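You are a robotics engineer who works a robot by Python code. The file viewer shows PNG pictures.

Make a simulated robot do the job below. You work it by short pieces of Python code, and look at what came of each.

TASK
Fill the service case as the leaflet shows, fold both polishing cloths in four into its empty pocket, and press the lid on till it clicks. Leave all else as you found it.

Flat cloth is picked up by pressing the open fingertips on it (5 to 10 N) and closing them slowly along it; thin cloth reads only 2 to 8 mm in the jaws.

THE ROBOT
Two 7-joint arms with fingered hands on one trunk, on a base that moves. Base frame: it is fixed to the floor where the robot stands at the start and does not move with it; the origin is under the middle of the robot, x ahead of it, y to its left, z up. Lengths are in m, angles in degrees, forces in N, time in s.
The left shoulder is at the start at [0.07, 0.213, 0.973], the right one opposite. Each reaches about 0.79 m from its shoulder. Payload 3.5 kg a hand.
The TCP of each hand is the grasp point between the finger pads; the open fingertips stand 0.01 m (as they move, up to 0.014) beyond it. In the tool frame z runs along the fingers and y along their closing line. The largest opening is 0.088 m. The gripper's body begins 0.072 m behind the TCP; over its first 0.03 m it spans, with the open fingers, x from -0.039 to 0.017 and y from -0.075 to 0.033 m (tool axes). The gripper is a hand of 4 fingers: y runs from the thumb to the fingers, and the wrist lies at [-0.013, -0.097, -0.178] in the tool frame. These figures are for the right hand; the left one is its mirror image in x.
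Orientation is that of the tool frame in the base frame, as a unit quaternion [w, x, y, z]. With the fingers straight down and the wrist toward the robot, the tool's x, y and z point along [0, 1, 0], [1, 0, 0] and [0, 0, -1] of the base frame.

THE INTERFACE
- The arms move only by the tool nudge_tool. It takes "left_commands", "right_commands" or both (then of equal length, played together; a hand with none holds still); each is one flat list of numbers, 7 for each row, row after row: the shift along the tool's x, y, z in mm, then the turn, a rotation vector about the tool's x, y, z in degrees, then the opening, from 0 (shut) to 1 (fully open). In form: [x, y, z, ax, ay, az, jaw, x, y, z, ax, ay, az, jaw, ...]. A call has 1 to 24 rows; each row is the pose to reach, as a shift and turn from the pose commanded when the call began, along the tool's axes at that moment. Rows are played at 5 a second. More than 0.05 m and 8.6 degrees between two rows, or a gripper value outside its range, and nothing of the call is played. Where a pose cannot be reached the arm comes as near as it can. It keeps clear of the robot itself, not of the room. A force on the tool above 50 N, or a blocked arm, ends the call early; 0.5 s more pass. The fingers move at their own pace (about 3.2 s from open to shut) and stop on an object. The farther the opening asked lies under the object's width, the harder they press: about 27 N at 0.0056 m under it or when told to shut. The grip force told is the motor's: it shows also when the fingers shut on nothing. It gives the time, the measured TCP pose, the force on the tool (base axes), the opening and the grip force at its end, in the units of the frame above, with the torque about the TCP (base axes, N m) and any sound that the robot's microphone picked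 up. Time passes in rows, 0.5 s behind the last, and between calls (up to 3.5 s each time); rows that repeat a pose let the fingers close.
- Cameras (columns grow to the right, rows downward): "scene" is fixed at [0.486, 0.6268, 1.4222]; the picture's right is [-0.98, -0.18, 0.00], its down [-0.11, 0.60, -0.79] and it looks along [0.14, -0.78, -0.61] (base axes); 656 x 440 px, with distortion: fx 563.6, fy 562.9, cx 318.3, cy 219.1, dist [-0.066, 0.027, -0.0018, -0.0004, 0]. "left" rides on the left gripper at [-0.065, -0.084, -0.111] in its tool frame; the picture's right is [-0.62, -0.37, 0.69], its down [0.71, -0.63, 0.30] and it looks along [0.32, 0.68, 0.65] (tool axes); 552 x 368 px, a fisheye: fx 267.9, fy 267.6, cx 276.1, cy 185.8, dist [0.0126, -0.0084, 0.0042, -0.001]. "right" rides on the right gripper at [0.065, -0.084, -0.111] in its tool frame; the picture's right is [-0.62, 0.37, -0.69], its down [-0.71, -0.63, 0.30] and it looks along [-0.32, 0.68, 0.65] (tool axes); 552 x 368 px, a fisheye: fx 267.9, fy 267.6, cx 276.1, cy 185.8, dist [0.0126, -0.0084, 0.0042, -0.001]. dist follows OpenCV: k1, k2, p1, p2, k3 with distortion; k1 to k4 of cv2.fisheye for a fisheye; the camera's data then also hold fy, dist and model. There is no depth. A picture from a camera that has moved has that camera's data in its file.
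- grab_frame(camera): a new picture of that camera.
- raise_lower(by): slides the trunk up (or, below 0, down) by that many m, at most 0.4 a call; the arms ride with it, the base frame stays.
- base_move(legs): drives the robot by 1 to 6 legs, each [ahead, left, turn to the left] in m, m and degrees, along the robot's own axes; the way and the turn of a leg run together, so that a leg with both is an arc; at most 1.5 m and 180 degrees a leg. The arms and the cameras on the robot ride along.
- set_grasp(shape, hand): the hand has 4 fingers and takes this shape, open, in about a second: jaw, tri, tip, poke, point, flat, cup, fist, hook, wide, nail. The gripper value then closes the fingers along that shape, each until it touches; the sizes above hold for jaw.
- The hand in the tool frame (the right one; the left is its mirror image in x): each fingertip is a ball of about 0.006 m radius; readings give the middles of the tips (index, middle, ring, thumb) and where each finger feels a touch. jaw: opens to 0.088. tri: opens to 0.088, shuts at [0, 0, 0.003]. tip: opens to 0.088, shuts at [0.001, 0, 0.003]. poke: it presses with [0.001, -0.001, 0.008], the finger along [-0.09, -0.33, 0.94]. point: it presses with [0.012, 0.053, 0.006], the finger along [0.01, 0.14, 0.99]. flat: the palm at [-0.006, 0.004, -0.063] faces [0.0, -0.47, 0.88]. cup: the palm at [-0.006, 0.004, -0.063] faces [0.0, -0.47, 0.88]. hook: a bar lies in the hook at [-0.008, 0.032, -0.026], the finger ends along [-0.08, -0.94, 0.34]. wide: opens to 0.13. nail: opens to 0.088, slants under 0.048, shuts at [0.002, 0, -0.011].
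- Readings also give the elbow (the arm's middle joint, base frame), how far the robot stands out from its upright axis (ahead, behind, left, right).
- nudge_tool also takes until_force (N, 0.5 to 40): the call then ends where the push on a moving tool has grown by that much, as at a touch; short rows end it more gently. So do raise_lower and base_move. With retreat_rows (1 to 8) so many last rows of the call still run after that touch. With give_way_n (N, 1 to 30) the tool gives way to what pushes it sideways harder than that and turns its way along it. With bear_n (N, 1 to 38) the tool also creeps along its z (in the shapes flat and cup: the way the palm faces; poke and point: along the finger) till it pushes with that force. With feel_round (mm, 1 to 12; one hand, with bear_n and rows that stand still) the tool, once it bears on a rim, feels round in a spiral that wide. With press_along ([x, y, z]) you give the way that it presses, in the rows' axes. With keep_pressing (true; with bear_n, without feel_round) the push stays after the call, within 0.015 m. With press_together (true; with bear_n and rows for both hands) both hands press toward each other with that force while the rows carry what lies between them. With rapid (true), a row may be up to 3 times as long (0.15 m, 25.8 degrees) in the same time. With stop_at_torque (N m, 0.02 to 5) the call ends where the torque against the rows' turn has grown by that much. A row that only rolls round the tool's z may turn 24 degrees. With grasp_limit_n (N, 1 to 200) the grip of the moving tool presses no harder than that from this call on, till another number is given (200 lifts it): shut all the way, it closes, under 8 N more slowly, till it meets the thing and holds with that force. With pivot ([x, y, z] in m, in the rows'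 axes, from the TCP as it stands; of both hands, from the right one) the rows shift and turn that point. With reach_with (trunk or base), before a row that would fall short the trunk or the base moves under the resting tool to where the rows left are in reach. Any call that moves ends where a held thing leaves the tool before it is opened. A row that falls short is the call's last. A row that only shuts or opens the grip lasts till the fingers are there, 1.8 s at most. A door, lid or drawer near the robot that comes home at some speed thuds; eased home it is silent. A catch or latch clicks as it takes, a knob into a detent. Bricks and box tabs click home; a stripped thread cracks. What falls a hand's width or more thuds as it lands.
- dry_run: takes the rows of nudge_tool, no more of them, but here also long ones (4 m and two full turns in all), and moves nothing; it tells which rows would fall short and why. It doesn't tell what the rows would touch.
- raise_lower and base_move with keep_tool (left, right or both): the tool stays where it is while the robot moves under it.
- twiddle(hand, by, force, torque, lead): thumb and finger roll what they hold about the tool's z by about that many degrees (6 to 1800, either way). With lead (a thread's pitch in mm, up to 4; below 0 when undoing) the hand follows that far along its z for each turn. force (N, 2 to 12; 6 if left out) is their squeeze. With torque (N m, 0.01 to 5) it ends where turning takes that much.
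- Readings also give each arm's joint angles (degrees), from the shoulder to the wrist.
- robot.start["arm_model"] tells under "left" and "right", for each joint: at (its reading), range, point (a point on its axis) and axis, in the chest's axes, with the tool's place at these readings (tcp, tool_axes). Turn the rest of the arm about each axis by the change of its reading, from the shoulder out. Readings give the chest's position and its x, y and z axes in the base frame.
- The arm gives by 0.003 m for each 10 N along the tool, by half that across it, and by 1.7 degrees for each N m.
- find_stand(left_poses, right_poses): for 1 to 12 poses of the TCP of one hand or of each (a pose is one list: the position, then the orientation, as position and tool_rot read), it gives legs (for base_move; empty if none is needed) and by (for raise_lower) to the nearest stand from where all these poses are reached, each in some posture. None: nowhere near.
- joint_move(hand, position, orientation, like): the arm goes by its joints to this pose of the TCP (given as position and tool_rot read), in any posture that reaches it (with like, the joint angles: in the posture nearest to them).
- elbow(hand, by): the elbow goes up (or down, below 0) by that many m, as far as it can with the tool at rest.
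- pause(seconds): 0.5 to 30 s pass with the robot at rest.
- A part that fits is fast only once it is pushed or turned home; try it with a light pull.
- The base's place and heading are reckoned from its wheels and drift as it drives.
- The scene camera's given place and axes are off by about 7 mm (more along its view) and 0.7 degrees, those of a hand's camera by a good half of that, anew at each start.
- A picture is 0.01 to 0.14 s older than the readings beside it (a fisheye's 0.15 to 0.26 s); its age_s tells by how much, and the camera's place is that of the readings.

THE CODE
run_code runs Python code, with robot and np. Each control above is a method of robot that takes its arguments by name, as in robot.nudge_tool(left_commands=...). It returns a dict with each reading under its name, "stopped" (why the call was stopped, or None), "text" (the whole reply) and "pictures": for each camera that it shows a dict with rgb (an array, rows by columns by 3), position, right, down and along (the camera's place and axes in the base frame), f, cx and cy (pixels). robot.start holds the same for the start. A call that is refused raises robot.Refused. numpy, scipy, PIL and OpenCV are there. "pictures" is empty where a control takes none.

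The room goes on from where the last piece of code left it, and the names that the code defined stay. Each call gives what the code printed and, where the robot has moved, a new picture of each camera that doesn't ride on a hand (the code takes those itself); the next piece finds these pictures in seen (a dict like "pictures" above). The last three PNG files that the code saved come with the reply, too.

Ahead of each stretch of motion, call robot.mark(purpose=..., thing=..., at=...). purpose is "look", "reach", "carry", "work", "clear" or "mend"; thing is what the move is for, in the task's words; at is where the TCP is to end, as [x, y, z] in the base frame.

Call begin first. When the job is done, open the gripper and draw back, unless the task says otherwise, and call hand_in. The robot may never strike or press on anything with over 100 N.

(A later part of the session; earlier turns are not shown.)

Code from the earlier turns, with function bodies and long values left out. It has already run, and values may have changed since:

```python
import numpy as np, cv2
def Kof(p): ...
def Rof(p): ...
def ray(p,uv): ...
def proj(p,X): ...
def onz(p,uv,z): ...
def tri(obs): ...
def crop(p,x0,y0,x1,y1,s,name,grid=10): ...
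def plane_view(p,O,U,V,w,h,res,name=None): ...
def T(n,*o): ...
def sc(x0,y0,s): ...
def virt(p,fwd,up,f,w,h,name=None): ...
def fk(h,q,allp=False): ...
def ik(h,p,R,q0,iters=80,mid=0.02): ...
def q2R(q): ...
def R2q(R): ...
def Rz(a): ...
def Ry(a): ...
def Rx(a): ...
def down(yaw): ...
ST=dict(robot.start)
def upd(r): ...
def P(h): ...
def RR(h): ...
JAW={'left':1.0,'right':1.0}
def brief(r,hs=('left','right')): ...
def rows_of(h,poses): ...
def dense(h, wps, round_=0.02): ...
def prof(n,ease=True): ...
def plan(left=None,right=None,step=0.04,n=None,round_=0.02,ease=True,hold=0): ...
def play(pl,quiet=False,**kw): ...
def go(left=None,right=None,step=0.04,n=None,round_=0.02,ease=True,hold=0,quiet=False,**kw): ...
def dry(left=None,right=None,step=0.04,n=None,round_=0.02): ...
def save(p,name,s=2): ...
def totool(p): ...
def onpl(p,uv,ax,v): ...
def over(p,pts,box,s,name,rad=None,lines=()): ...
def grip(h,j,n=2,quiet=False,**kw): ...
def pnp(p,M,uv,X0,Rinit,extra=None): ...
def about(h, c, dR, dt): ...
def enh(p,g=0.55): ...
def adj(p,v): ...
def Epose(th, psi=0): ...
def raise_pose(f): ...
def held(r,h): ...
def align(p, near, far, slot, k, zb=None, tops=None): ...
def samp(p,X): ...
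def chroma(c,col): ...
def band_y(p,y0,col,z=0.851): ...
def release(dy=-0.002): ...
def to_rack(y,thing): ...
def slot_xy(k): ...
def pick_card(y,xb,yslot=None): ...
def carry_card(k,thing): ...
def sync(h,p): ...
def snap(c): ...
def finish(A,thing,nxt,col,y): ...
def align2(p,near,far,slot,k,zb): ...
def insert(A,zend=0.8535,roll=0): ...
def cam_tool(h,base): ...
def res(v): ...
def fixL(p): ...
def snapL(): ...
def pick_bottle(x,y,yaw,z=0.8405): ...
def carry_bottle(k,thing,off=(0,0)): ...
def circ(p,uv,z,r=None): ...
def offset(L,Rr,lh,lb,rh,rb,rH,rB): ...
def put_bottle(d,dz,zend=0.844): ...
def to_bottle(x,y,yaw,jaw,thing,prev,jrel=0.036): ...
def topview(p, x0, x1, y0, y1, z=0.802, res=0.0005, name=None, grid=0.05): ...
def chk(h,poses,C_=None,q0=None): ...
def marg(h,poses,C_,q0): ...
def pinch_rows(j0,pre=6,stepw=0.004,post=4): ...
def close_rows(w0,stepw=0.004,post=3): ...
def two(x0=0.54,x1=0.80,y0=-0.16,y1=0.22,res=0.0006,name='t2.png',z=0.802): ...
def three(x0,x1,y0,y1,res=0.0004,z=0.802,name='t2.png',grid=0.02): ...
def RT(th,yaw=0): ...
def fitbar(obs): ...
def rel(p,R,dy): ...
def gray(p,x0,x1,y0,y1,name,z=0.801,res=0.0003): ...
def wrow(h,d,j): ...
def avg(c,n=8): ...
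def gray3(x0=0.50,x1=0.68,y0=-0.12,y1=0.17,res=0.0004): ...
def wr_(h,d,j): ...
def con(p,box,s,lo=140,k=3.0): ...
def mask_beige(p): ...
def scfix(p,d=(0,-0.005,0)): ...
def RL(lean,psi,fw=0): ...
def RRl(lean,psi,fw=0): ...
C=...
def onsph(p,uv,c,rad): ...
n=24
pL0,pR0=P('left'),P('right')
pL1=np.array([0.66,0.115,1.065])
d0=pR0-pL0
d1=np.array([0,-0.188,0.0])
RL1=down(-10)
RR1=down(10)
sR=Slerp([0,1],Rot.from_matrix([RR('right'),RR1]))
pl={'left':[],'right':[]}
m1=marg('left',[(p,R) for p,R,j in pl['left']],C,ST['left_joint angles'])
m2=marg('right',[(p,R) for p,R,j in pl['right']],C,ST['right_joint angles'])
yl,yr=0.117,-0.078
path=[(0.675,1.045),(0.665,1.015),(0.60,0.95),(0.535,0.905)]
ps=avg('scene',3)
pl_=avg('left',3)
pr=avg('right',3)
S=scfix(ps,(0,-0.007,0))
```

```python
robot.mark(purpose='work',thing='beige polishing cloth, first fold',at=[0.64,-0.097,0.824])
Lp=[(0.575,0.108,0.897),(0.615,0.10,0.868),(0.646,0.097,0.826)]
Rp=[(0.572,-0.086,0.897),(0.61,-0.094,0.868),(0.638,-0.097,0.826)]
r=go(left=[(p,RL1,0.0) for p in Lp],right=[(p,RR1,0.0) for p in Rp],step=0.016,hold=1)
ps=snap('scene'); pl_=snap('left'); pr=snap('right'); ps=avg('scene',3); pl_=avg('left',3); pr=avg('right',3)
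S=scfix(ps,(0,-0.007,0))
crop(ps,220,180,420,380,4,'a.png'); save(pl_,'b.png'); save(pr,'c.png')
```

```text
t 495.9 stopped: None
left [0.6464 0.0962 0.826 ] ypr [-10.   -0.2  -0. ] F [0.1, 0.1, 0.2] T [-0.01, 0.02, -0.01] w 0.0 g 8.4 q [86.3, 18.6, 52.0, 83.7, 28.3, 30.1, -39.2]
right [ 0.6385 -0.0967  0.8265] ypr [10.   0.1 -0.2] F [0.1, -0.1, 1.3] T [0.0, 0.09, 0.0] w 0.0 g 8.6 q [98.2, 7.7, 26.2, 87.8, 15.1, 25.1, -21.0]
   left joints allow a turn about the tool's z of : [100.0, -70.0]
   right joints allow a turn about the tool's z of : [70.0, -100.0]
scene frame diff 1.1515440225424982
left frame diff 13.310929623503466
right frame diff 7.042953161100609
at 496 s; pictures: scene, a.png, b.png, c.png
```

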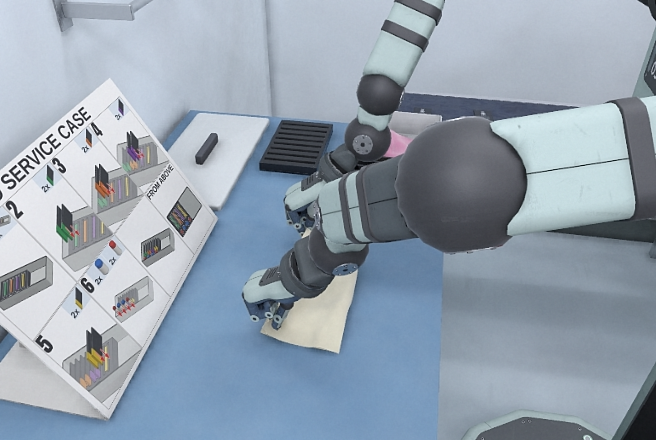

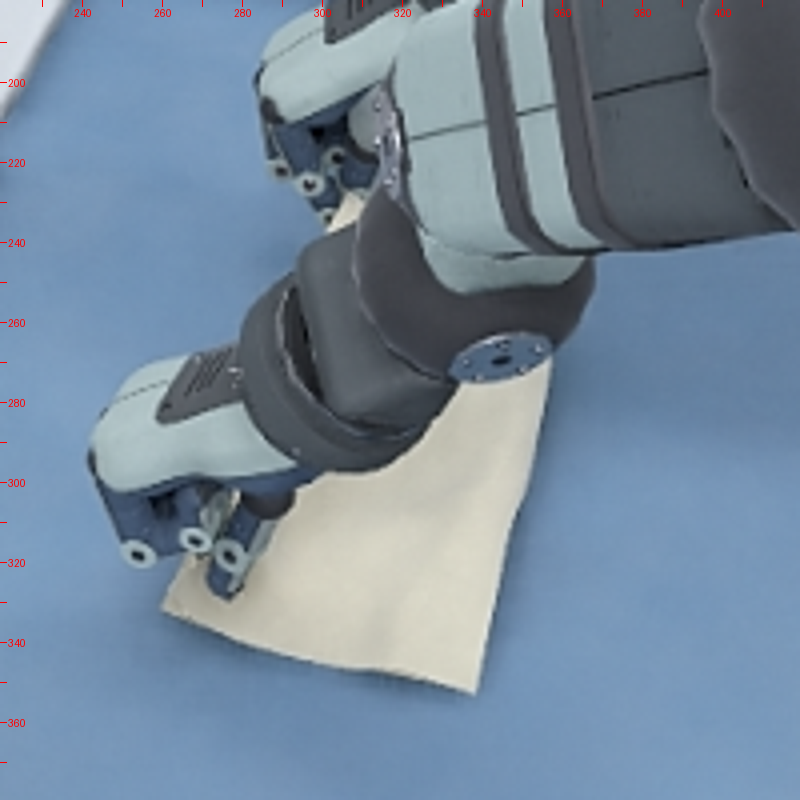

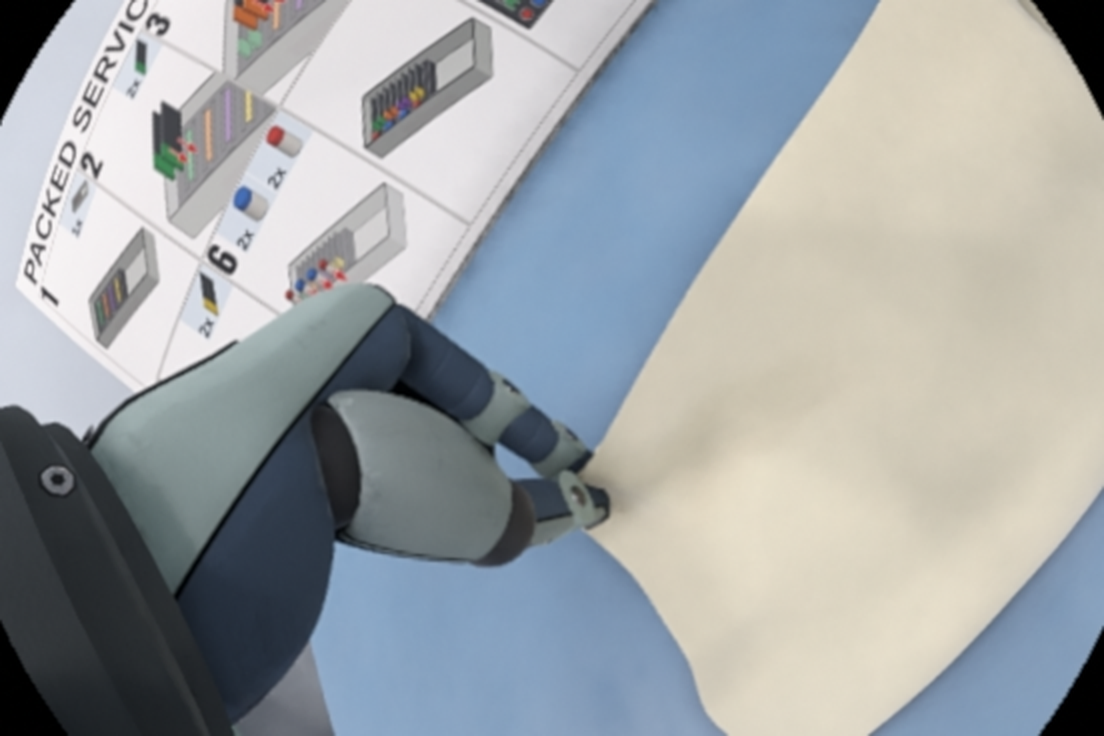

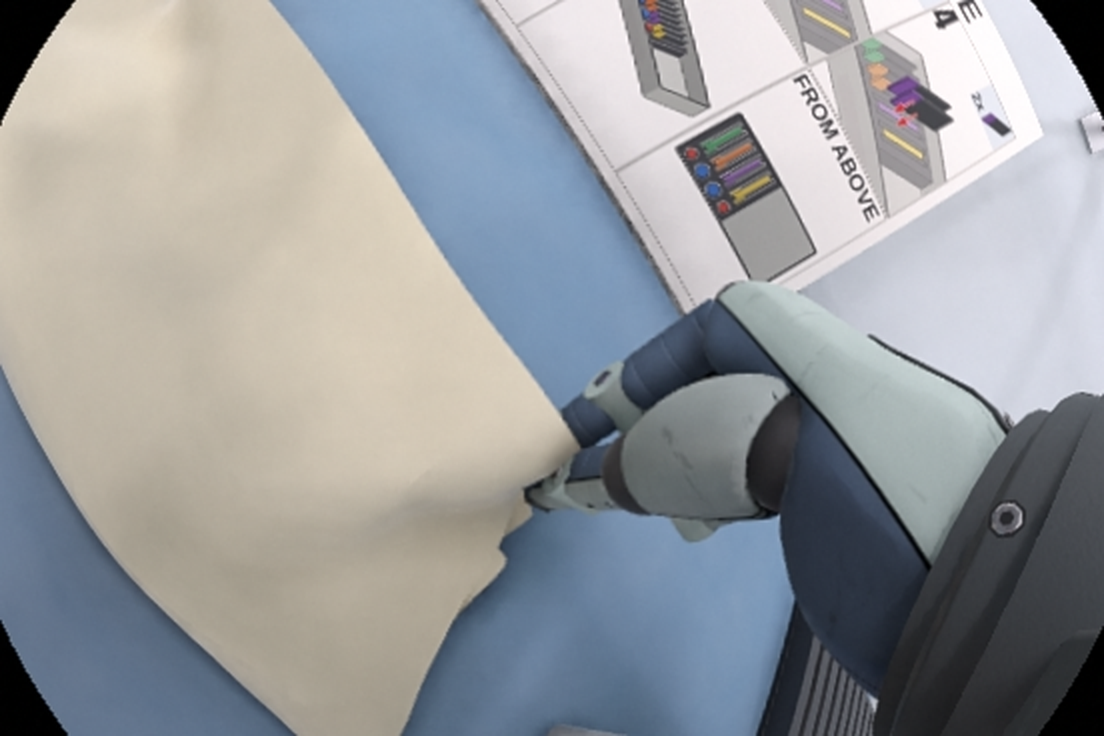

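```python
robot.mark(purpose='clear',thing='beige polishing cloth',at=[0.66,-0.10,0.86])
pL,pR=P('left'),P('right')
r=go(left=[(pL+np.array([0.002,0,-0.005]),None,0.0)],right=[(pR+np.array([0.002,0,-0.005]),None,0.0)],n=1,quiet=True)
r=go(left=[(pL+np.array([0.005,0,-0.004]),None,0.3)],right=[(pR+np.array([0.005,0,-0.004]),None,0.3)],n=3,hold=2,quiet=True)
print(ST['left_width'],ST['right_width'],ST['right_fingertips'])
r=go(left=[(pL+np.array([0.016,0,0.012]),None,0.34),(pL+np.array([0.018,0,0.045]),None,0.4)],right=[(pR+np.array([0.016,0,0.012]),None,0.34),(pR+np.array([0.018,0,0.045]),None,0.4)],step=0.02,hold=1)
ps=snap('scene'); pl_=snap('left'); pr=snap('right'); ps=avg('scene',3); pl_=avg('left',3); pr=avg('right',3)
three(0.52,0.70,-0.15,0.15,res=0.0006,z=0.805); save(pl_,'b.png'); save(pr,'c.png')
```

```text
0.0263 0.0266 [[0.0001, 0.0193, 0.0023], [-0.0088, -0.0033, -0.0397], [-0.0206, -0.0058, -0.0462], [0.0002, -0.0199, 0.0028]]
t 500.0 stopped: None
left [0.6652 0.0965 0.8713] ypr [-10.   -0.2  -0. ] F [0.1, 0.2, 0.0] T [-0.02, 0.02, -0.01] w 0.034 g 0.0 q [91.3, 19.9, 55.6, 84.9, 34.2, 26.5, -38.2]
right [ 0.656  -0.0977  0.871 ] ypr [10.   0.1 -0.2] F [-0.1, 0.0, 1.4] T [-0.03, 0.07, -0.01] w 0.0348 g 0.1 q [104.8, 8.7, 27.4, 89.8, 17.6, 20.4, -20.2]
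   left joints allow a turn about the tool's z of : [100.0, -70.0]
   right joints allow a turn about the tool's z of : [80.0, -100.0]
scene frame diff 1.154017692165558
left frame diff 8.791432012707414
right frame diff 8.961118003045579
at 500 s; pictures: scene, t2.png, b.png, c.png
```

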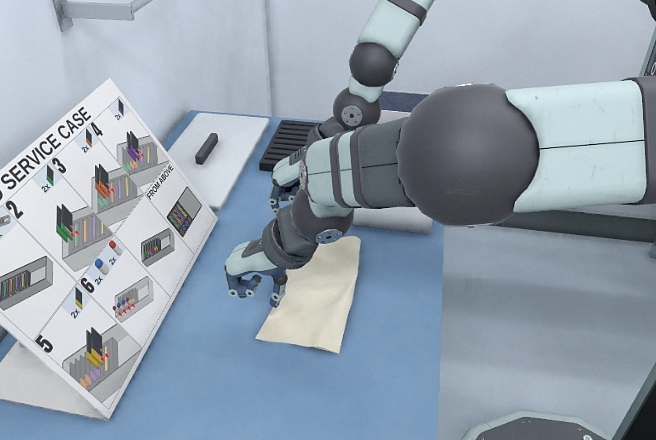

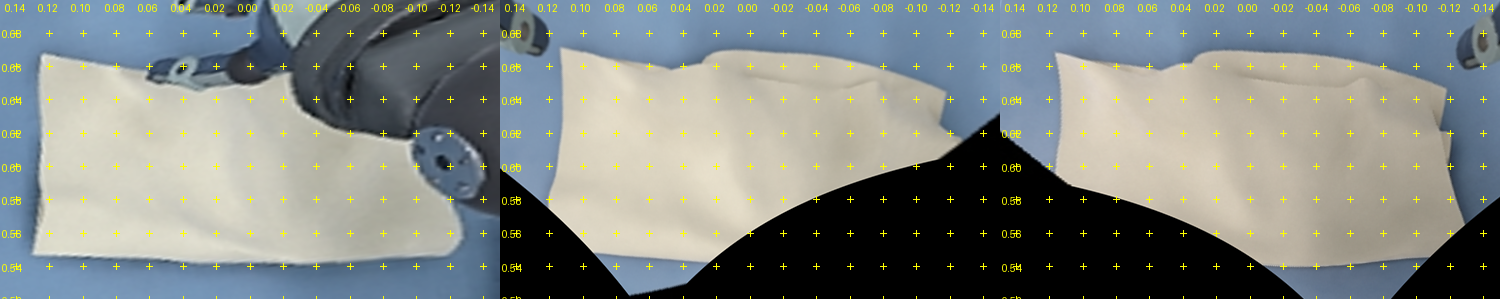

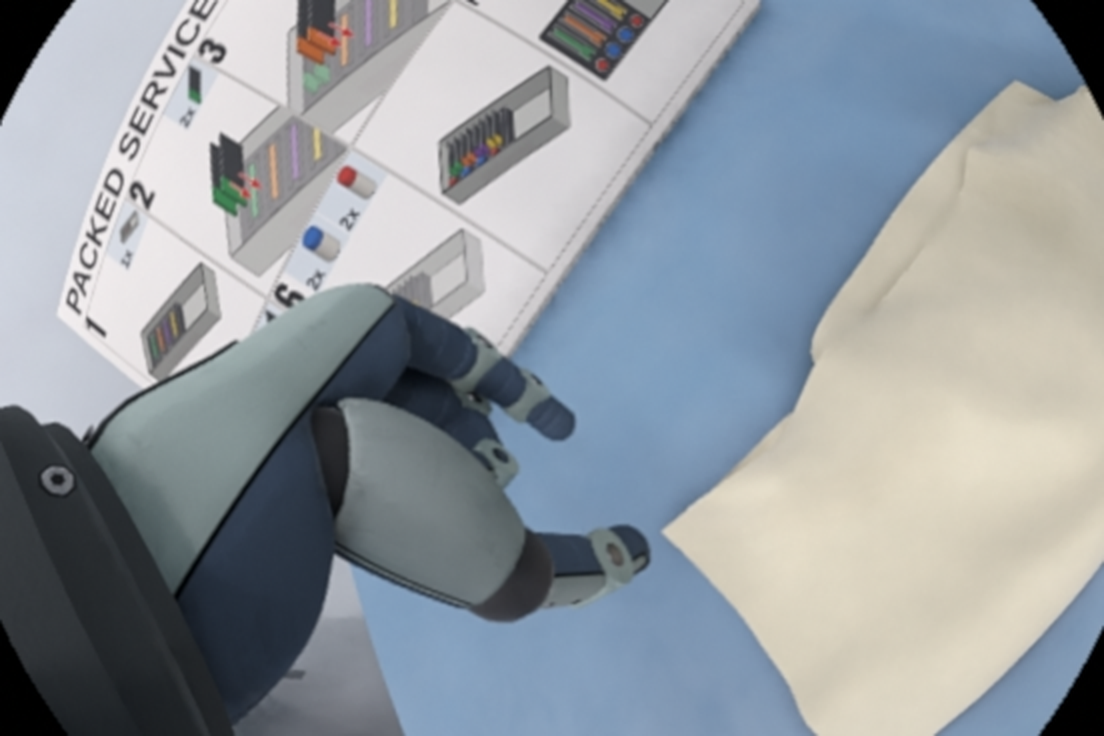

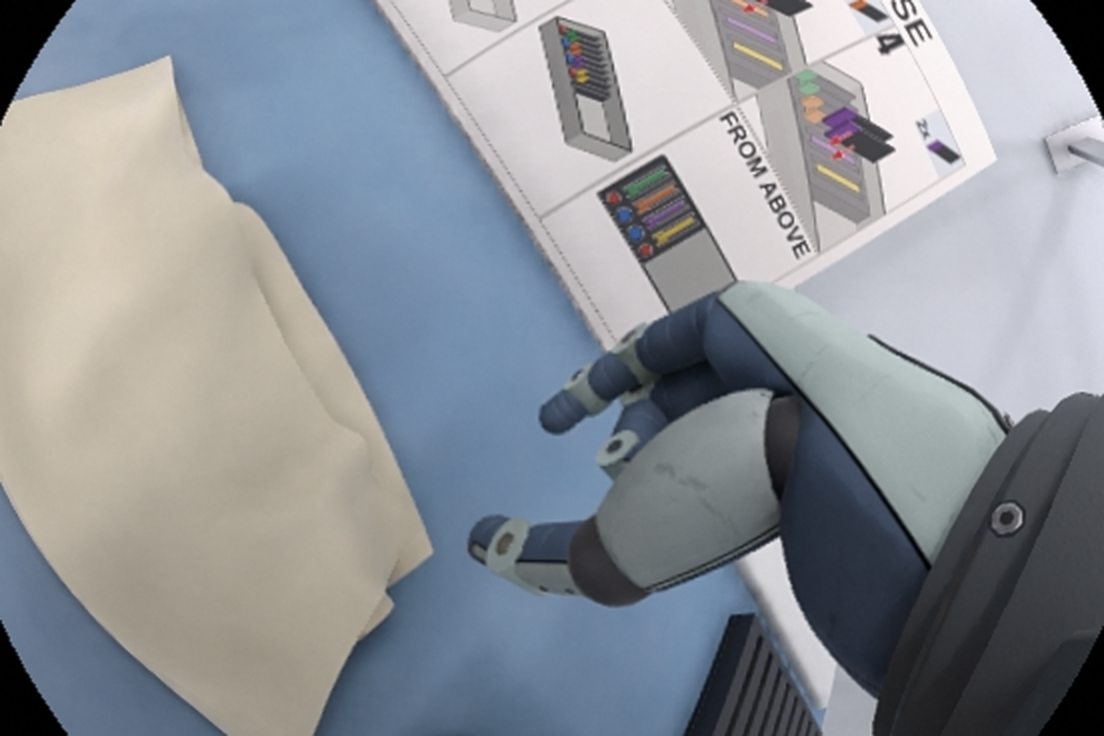

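```python
pr=avg('right',8); pl_=avg('left',8)
crop(pr,130,190,240,368,6,'a.png'); crop(pl_,440,20,552,130,8,'b.png')
g=gray(pr,0.53,0.69,-0.15,0.0,'g.png',z=0.806,res=0.0002)
```

```text
right frame diff 20.034991335853814
left frame diff 9.98175770583911
at 500 s; pictures: a.png, b.png, g.png
```

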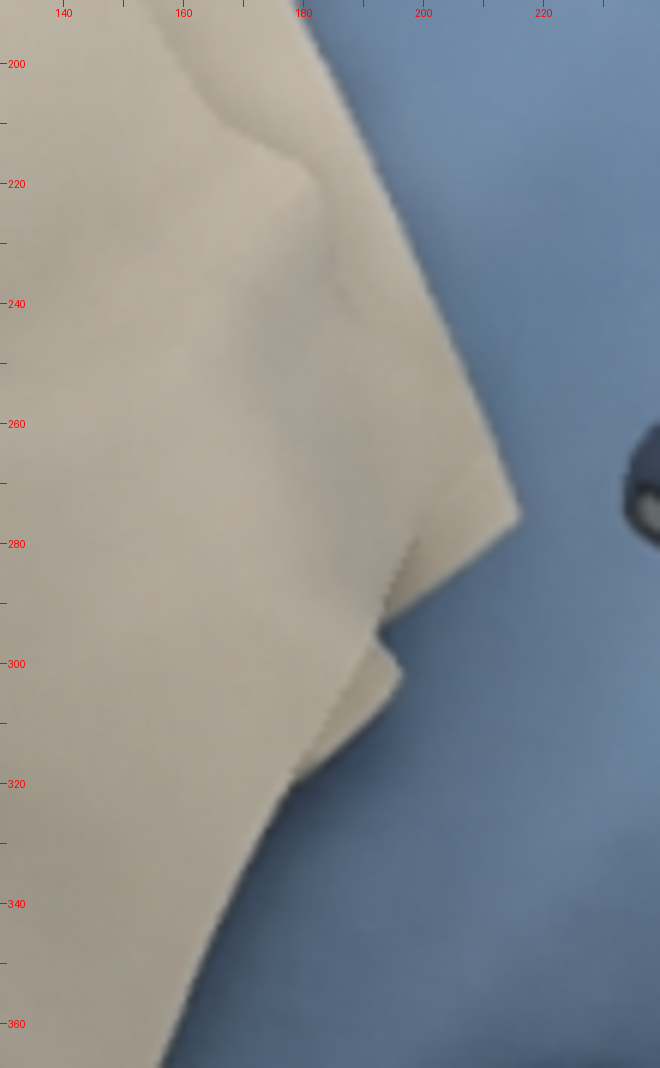

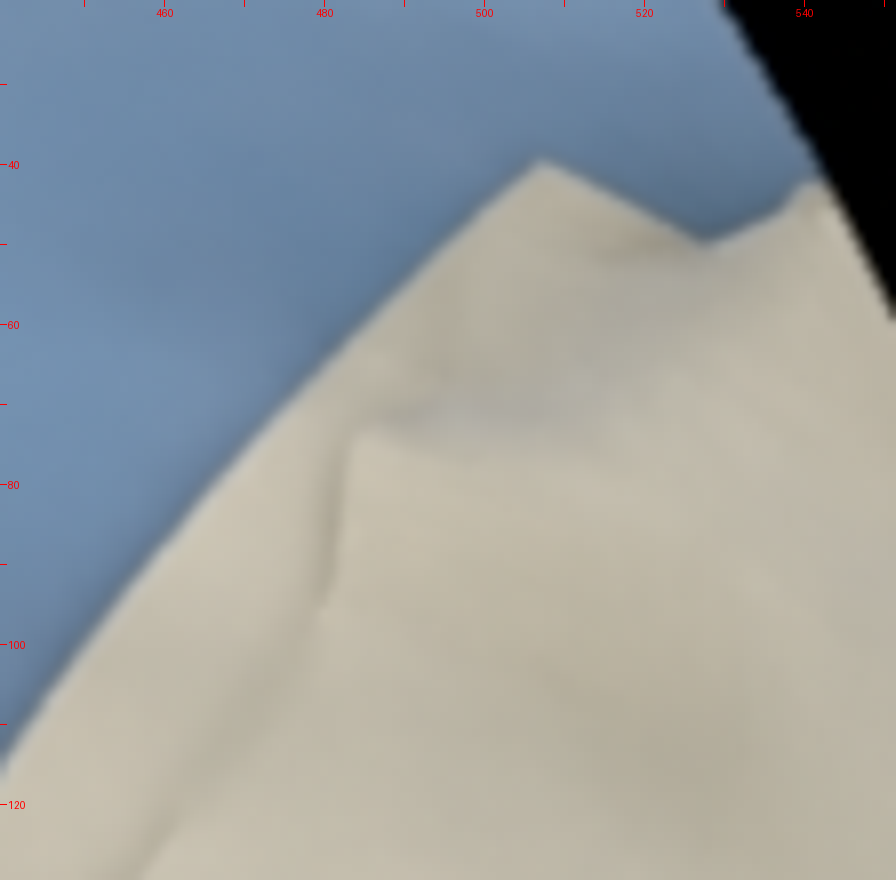

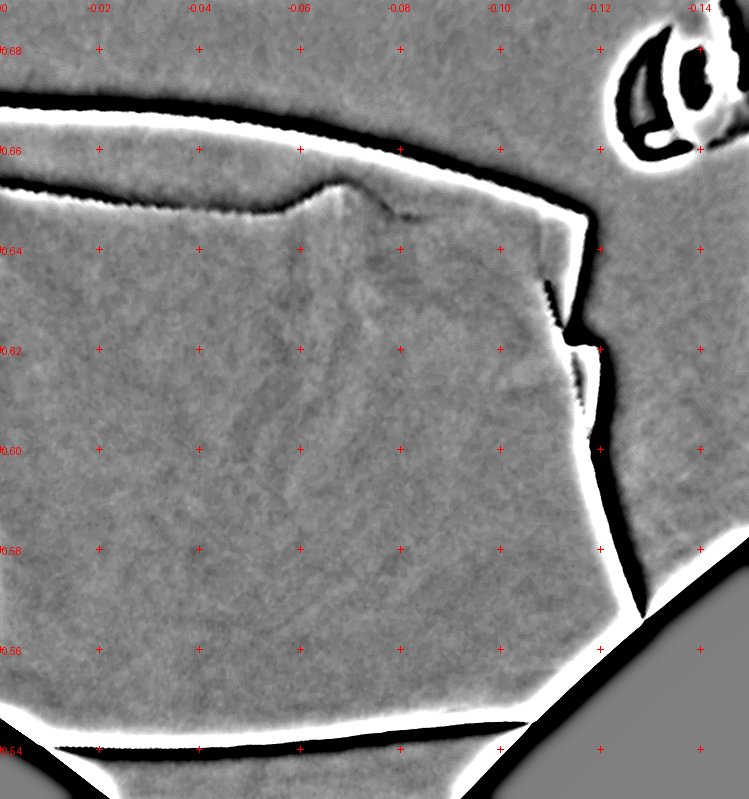

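```python
def RY(yaw,fw): return Ry(-fw)@down(yaw)
for dz in (-0.10,-0.13):
  C2=C+np.array([0,0,dz])
  for fwL,fwR in ((10,14),(15,20)):
    pLs=[((0.66,0.03,0.87),RY(-50,5)),((0.64,-0.10,0.86),RY(-90,fwL)),((0.64,-0.10,0.812),RY(-90,fwL)),((0.64,0.0,0.92),RY(-90,fwL)),((0.655,0.10,0.82),RY(-90,fwL))]
    pRs=[((0.6,-0.1,0.87),RY(50,5)),((0.56,-0.10,0.86),RY(90,fwR)),((0.56,-0.10,0.812),RY(90,fwR)),((0.56,0.0,0.92),RY(90,fwR)),((0.565,0.10,0.82),RY(90,fwR))]
    print(dz,fwL,marg('left',pLs,C2,[100,15,55,85,35,10,-50]),marg('right',pRs,C2,[115,5,35,95,25,10,-30]))
```

```text
-0.1 10 (np.float64(18.1), (2, 1), -5) (np.float64(27.4), (4, 1), 4)
-0.1 15 (np.float64(19.9), (2, 1), -3) (np.float64(27.7), (4, 1), 5)
-0.13 10 (np.float64(19.5), (2, 1), -4) (np.float64(29.2), (4, 1), 6)
-0.13 15 (np.float64(21.3), (2, 1), -2) (np.float64(28.9), (1, 3), 7)
at 500 s; pictures: none, as the robot has not moved
```

```python
def hpts(h,p,R,w=0.05):
    s=1 if h=='right' else -1
    pts=[(s*x,y,z,0.0) for x in np.linspace(-0.039,0.02,5) for y in np.linspace(-0.06,0.045,8) for z in np.linspace(-0.109,-0.03,5)]
    pts+=[(0,y,z,0.007) for y in(-w/2-0.006,w/2+0.006) for z in (-0.02,0.002)]
    pts+=[(s*0.065,-0.084,-0.111,0.028),(s*-0.013,-0.097,-0.178,0.05),(s*-0.01,-0.07,-0.13,0.048),(s*0.04,-0.09,-0.15,0.015)]
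    a=np.array(pts); return np.array(p)+a[:,:3]@R.T,a[:,3]
def gap(pl):
    out=[]
    for a,b in zip(pl['left'],pl['right']):
        A_,ra=hpts('left',a[0],a[1]); B_,rb=hpts('right',b[0],b[1])
        out.append((np.linalg.norm(A_[:,None]-B_[None],axis=2)-ra[:,None]-rb[None]).min())
    return np.round(out,3)
RLs=RY(-90,10); RRs=RY(90,16); w0=0.05
L=[((0.672,0.07,0.875),RY(-60,5),0.5),((0.668,-0.01,0.87),RY(-85,10),w0/0.088),((0.645,-0.098,0.85),RLs,w0/0.088)]
R_=[((0.585,-0.105,0.885),RY(45,8),0.5),((0.555,-0.10,0.87),RY(80,14),w0/0.088),((0.555,-0.10,0.85),RRs,w0/0.088)]
pl=plan(left=L,right=R_,step=0.045); print(len(pl['left']),gap(pl))
print(gap({'left':[((0.639,-0.1,0.812),RLs)],'right':[((0.56,-0.1,0.812),RRs)]}))
```

```text
14 [0.05  0.069 0.094 0.117 0.116 0.119 0.117 0.102 0.077 0.055 0.044 0.038 0.028 0.013]
[0.012]
at 500 s; pictures: none, as the robot has not moved
```

```python
for a,b in((10,16),(8,20),(6,24)): print(a,b,gap({'left':[((0.639,-0.1,0.812),RY(-90,a))],'right':[((0.56,-0.1,0.812),RY(90,b))]}))
RLs=RY(-90,8); RRs=RY(90,21)
robot.mark(purpose='reach',thing='beige polishing cloth, right end',at=[0.555,-0.10,0.85])
r=upd(robot.raise_lower(by=-0.11,keep_tool='both')); brief(r,('left','right')); C=np.array(ST['chest position']); print(C)
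L=[((0.672,0.07,0.875),RY(-60,5),0.5),((0.668,-0.01,0.87),RY(-85,8),w0/0.088),((0.645,-0.098,0.845),RLs,w0/0.088)]
R_=[((0.585,-0.105,0.885),RY(45,10),0.5),((0.555,-0.10,0.87),RY(80,18),w0/0.088),((0.555,-0.10,0.845),RRs,w0/0.088)]
pl=plan(left=L,right=R_,step=0.045,hold=1); print(gap(pl))
print(marg('left',[(p,R) for p,R,j in pl['left']],C,ST['left_joint angles']), marg('right',[(p,R) for p,R,j in pl['right']],C,ST['right_joint angles']))
r=play(pl)
ps=snap('scene'); pl_=snap('left'); pr=snap('right'); ps=avg('scene',3); pl_=avg('left',4); pr=avg('right',4)
three(0.52,0.70,-0.16,0.02,res=0.0004,z=0.805); save(pl_,'b.png'); save(pr,'c.png')
```

```text
10 16 [0.012]
8 20 [0.012]
6 24 [0.012]
t 502.1 stopped: None
left [0.665  0.0963 0.872 ] ypr [-9.8 -0.2 -0. ] F [0.3, 0.3, 0.1] T [-0.02, 0.04, -0.02] w 0.034 g 0.2 q [104.4, 23.7, 62.3, 93.9, 48.5, 20.6, -31.7]
right [ 0.6559 -0.0983  0.872 ] ypr [10.1  0.  -0.4] F [0.0, -0.2, 1.2] T [-0.01, 0.07, -0.01] w 0.0352 g 0.0 q [121.5, 12.8, 31.8, 99.7, 25.4, 12.5, -17.8]
[0.0897 0.0133 1.1388]
[0.05  0.069 0.094 0.117 0.117 0.12  0.118 0.103 0.078 0.058 0.048 0.043 0.028 0.014 0.014]
(np.float64(18.5), (13, 1), -4) (np.float64(25.7), (6, 3), 20)
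t 505.9 stopped: None
left [ 0.6445 -0.0972  0.8442] ypr [-90.1  -7.6   0.1] F [0.2, 0.3, 0.1] T [-0.02, 0.03, -0.02] w 0.0492 g 0.2 q [98.1, -3.0, 52.2, 60.3, 17.2, -26.8, -95.6]
right [ 0.5549 -0.0998  0.8448] ypr [ 89.7 -20.9   0.1] F [0.5, -0.5, 1.0] T [-0.01, 0.09, 0.03] w 0.0485 g 0.1 q [123.1, 24.3, 14.9, 114.6, -15.4, 0.0, -110.5]
   left joints allow a turn about the tool's z of : [30.0, -70.0]
   right joints allow a turn about the tool's z of : [70.0, -100.0]
scene frame diff 1.150488497782705
left frame diff 1.498093231463978
right frame diff 1.3020570783448855
at 506 s; pictures: scene, t2.png, b.png, c.png
```

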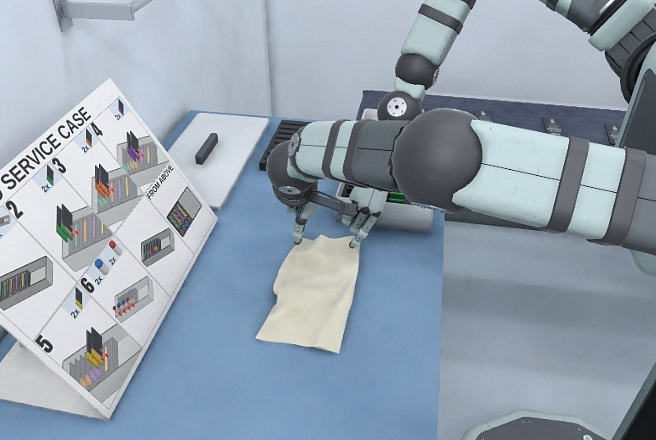

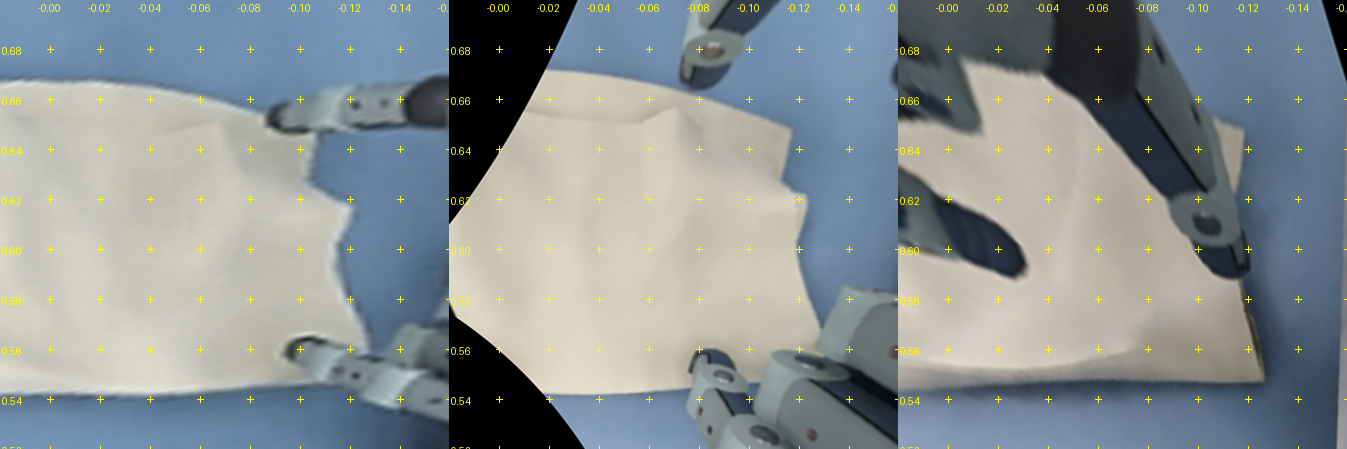

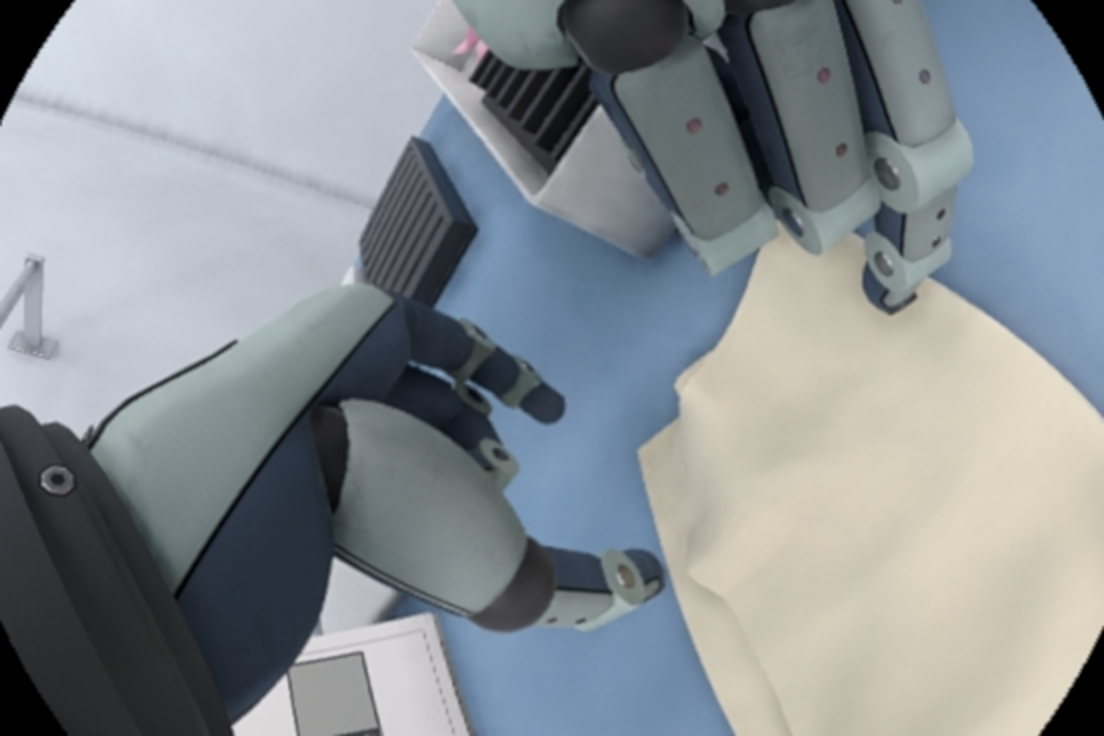

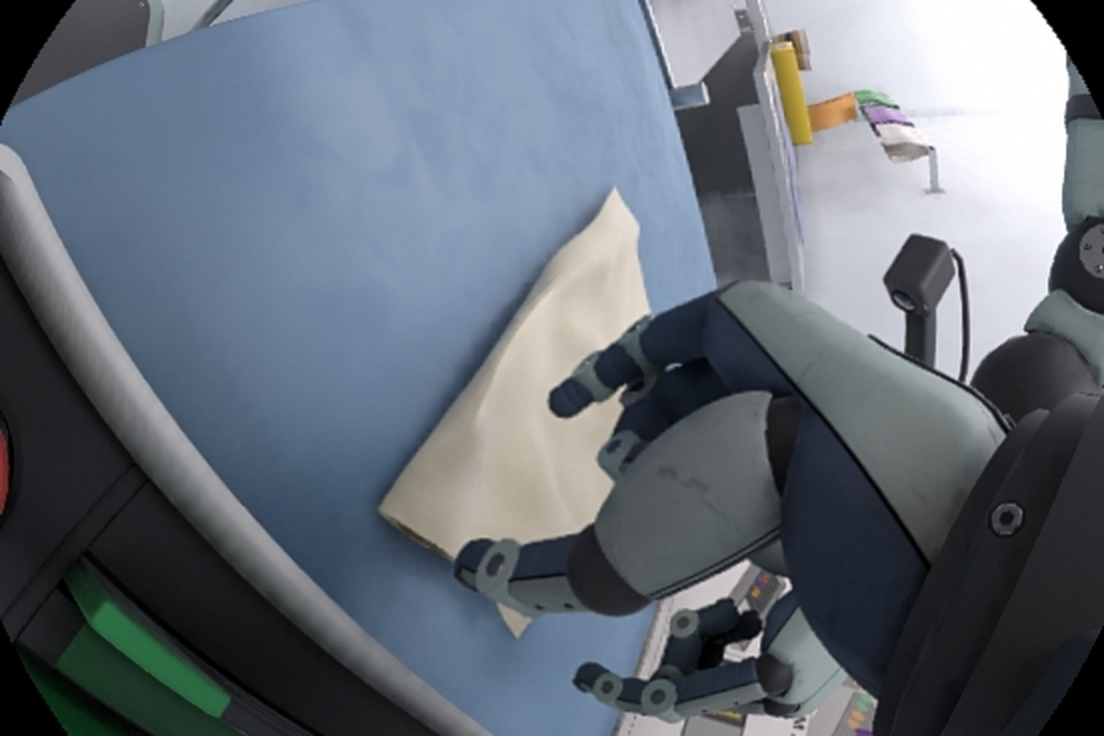

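```python
print('rim',[onz(pr,uv,0.86).round(3) for uv in [(100,243),(160,308),(215,355)]])
RLs=Rx(4)@RY(-90,8); RRs=Rx(4)@RY(90,21); j=w0/0.088
gL=np.array([0.635,-0.096,0.818]); gR=np.array([0.560,-0.104,0.818])
print(gap({'left':[(gL,RLs)],'right':[(gR,RRs)]}))
robot.mark(purpose='reach',thing='beige polishing cloth, right end',at=[0.56,-0.104,0.811])
r=go(left=[(gL,RLs,j)],right=[(gR,RRs,j)],step=0.014)
r=grip(['left','right'],j,n=7,bear_n=7.5,grasp_limit_n=8.5)
pl_=snap('left'); pr=snap('right'); pl_=avg('left',3); pr=avg('right',3)
crop(pl_,220,130,420,330,4,'b.png'); crop(pr,160,130,360,330,4,'c.png')
print([ (k,ST[k]) for k in ST if 'touch' in k])
```

```text
rim [array([[ 0.479, -0.171,  0.86 ]]), array([[ 0.507, -0.172,  0.86 ]]), array([[ 0.542, -0.174,  0.86 ]])]
[0.02]
t 507.9 stopped: None
left [ 0.6345 -0.0966  0.8183] ypr [-90.1  -8.1   4. ] F [0.2, 0.2, 0.2] T [-0.01, 0.02, -0.01] w 0.0492 g 0.1 q [96.0, -5.1, 52.4, 59.7, 21.5, -23.9, -97.8]
right [ 0.5609 -0.102   0.8176] ypr [ 90.2 -21.1   4.2] F [0.8, -0.5, 0.9] T [-0.02, 0.1, 0.06] w 0.0485 g 0.0 q [115.8, 26.6, 14.8, 109.6, -20.7, -1.5, -114.5]
   left joints allow a turn about the tool's z of : [30.0, -70.0]
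   right joints allow a turn about the tool's z of : [150.0, -100.0]
t 509.8 stopped: None
left [ 0.635  -0.097   0.8113] ypr [-90.1  -8.3   3.3] F [-0.3, 1.5, 8.4] T [-0.26, 0.03, -0.03] w 0.0488 g 0.0 q [94.4, -5.6, 51.8, 57.9, 20.2, -24.2, -98.4]
right [ 0.5624 -0.1012  0.8138] ypr [ 90.1 -21.2   3.9] F [-2.0, -1.1, 9.4] T [-0.32, 0.12, -0.05] w 0.0525 g 0.0 q [114.8, 26.0, 15.1, 108.4, -20.7, -1.4, -114.3]
   left_mean force : [-0.14, 0.73, 4.61]
   left_touch : [[-0.0017, 0.034, 0.011], None, None, None]
   right_mean force : [-0.83, -0.7, 5.54]
   right_touch : [None, None, None, [0.0026, -0.0371, 0.0103]]
   left joints allow a turn about the tool's z of : [30.0, -80.0]
   right joints allow a turn about the tool's z of : [150.0, -100.0]
[[[0.0006, 0.0296, 0.0029], [0.0071, -0.0037, -0.0404], [0.0219, -0.0057, -0.0469], [0.0003, -0.0306, 0.0027]], [[-0.0003, 0.0303, 0.0032], [-0.0088, -0.0033, -0.0397], [-0.0206, -0.0058, -0.0462], [0.0001, -0.0316, 0.0031]]]
left frame diff 0.7882206994328923
right frame diff 6.805430844360428
[('right_touch', [None, None, None, [0.0026, -0.0371, 0.0103]]), ('left_touch', [[-0.0017, 0.034, 0.011], None, None, None])]
at 510 s; pictures: scene, b.png, c.png
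```

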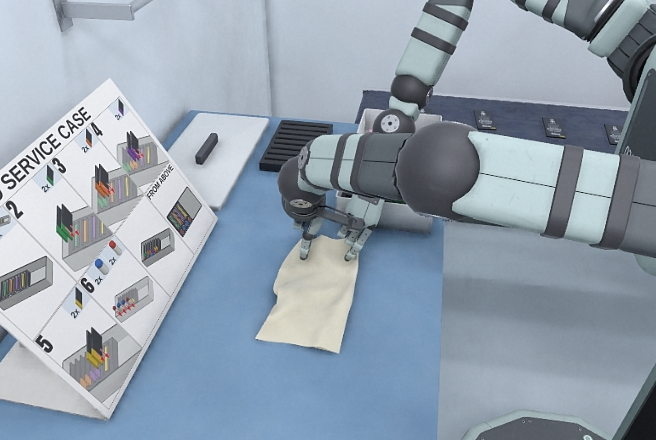

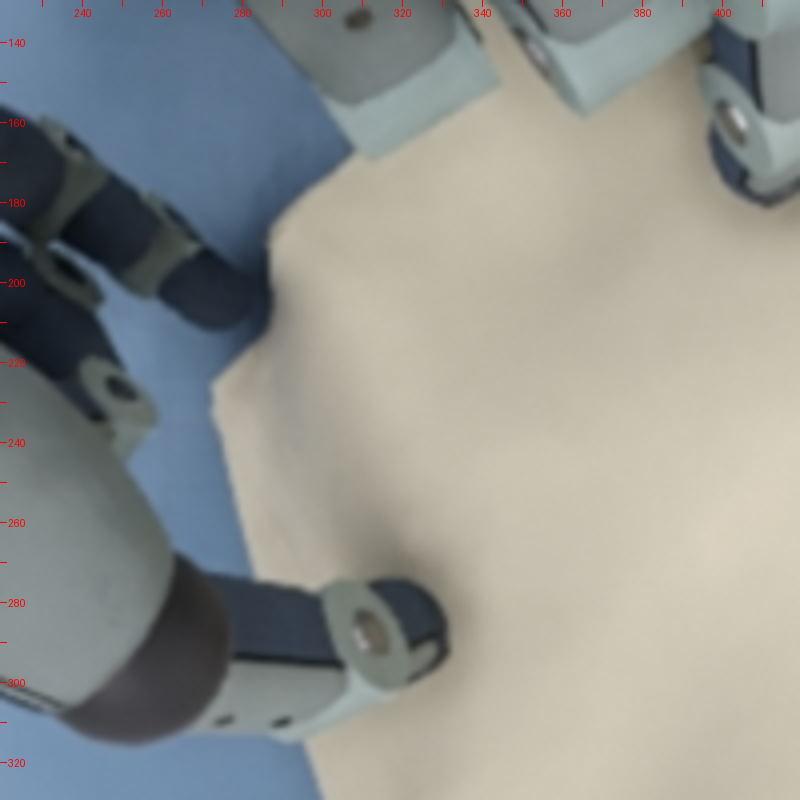

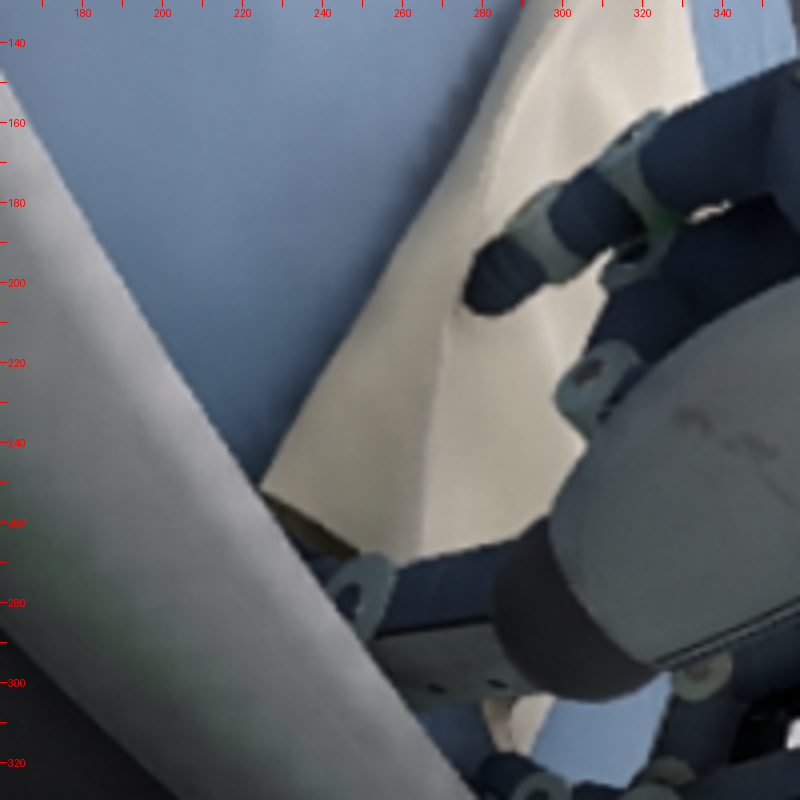

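```python
def rotrow(h,axis_w,deg,d_w,j):
    v=RR(h).T@np.array(d_w)*1000; a=RR(h).T@np.array(axis_w,float)*deg
    return [float(x) for x in v]+[float(x) for x in a]+[j]
rows={h+'_commands':rotrow(h,[1,0,0],-1.5,[0,0,-0.0008],j)+rotrow(h,[1,0,0],-3,[0,0,-0.0016],j)*3 for h in('left','right')}
r=upd(robot.nudge_tool(**rows,bear_n=8)); brief(r,('left','right'))
```

```text
t 511.1 stopped: None
left [ 0.6355 -0.0957  0.8099] ypr [-90.3  -8.4   0.7] F [-0.6, 1.8, 7.0] T [-0.15, 0.05, -0.05] w 0.0496 g 0.1 q [93.6, -3.3, 52.6, 59.7, 17.8, -23.1, -99.2]
right [ 0.5631 -0.101   0.8111] ypr [ 89.8 -21.2   0.9] F [-1.5, -1.4, 7.4] T [-0.23, 0.13, -0.03] w 0.0485 g 0.0 q [115.6, 23.9, 15.1, 108.9, -18.4, 0.3, -113.0]
   left_mean force : [-0.92, 1.9, 7.31]
   left_touch : [[-0.0025, 0.0326, 0.0105], None, None, None]
   right_mean force : [-0.91, -1.41, 6.29]
   right_touch : [None, None, None, [0.0031, -0.0363, 0.0089]]
   left joints allow a turn about the tool's z of : [30.0, -80.0]
   right joints allow a turn about the tool's z of : [150.0, -100.0]
at 511 s; pictures: scene
```

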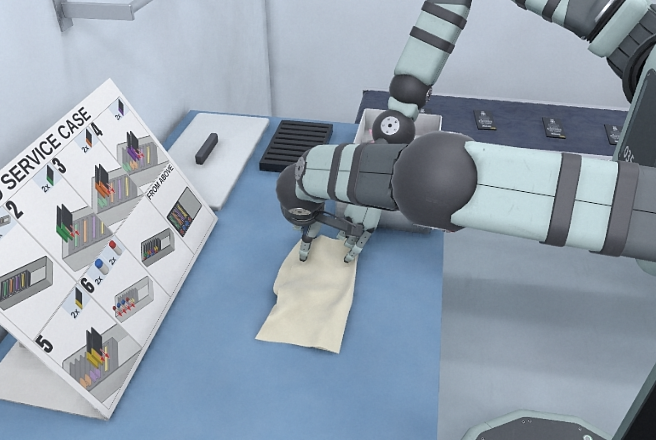

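```python
rows={}
for h in('left','right'):
    a=rotrow(h,[1,0,0],-1.3,[0,0,-0.0005],j)
    w=w0
    while w-0.004>0.0125:
        w-=0.004; a+=rotrow(h,[1,0,0],-1.3,[0,(w0-w)/2,-0.0005],w/0.088)
    for k in range(3): a+=rotrow(h,[1,0,0],-1.3,[0,(w0-0.012)/2+0.001*min(k,1),-0.0005],0.0)
    rows[h+'_commands']=a
r=upd(robot.nudge_tool(**rows,bear_n=7.5,grasp_limit_n=8.5)); JAW['left']=JAW['right']=0.0; brief(r,('left','right'))
print(ST['left_fingertips'],ST['right_fingertips'])
pl_=snap('left'); pr=snap('right'); ps=snap('scene'); pl_=avg('left',3); pr=avg('right',3)
crop(pl_,220,100,450,330,4,'b.png'); crop(pr,160,130,360,330,4,'c.png'); crop(ps,270,200,390,300,7,'a.png')
```

```text
t 514.2 stopped: None
left [ 0.6352 -0.0796  0.8093] ypr [-90.4  -8.4  -0.9] F [0.4, -4.5, 8.1] T [-0.11, -0.01, 0.0] w 0.0096 g 8.5 q [94.0, 0.9, 52.4, 63.7, 15.4, -22.4, -100.1]
right [ 0.5648 -0.0826  0.8103] ypr [ 90.3 -21.6  -0.1] F [0.3, -3.3, 9.4] T [-0.07, 0.11, 0.03] w 0.0104 g 8.7 q [115.3, 20.4, 17.1, 108.5, -16.5, 2.3, -110.5]
   left_touch : [[-0.004, 0.0112, 0.0097], None, None, None]
   right_touch : [[0.0035, 0.0042, 0.0086], None, None, None]
   left joints allow a turn about the tool's z of : [40.0, -80.0]
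   right joints allow a turn about the tool's z of : [140.0, -90.0]
[[-0.0005, 0.0102, 0.0029], [0.0073, -0.0026, -0.0499], [0.0209, -0.0042, -0.0549], [0.0001, -0.0041, 0.0013]] [[0.0022, 0.0036, 0.0005], [-0.0072, -0.0026, -0.0488], [-0.0209, -0.0047, -0.0558], [-0.0013, -0.0092, 0.0006]]
left frame diff 9.230605768220961
right frame diff 1.4674996061751733
at 514 s; pictures: scene, b.png, c.png, a.png
```

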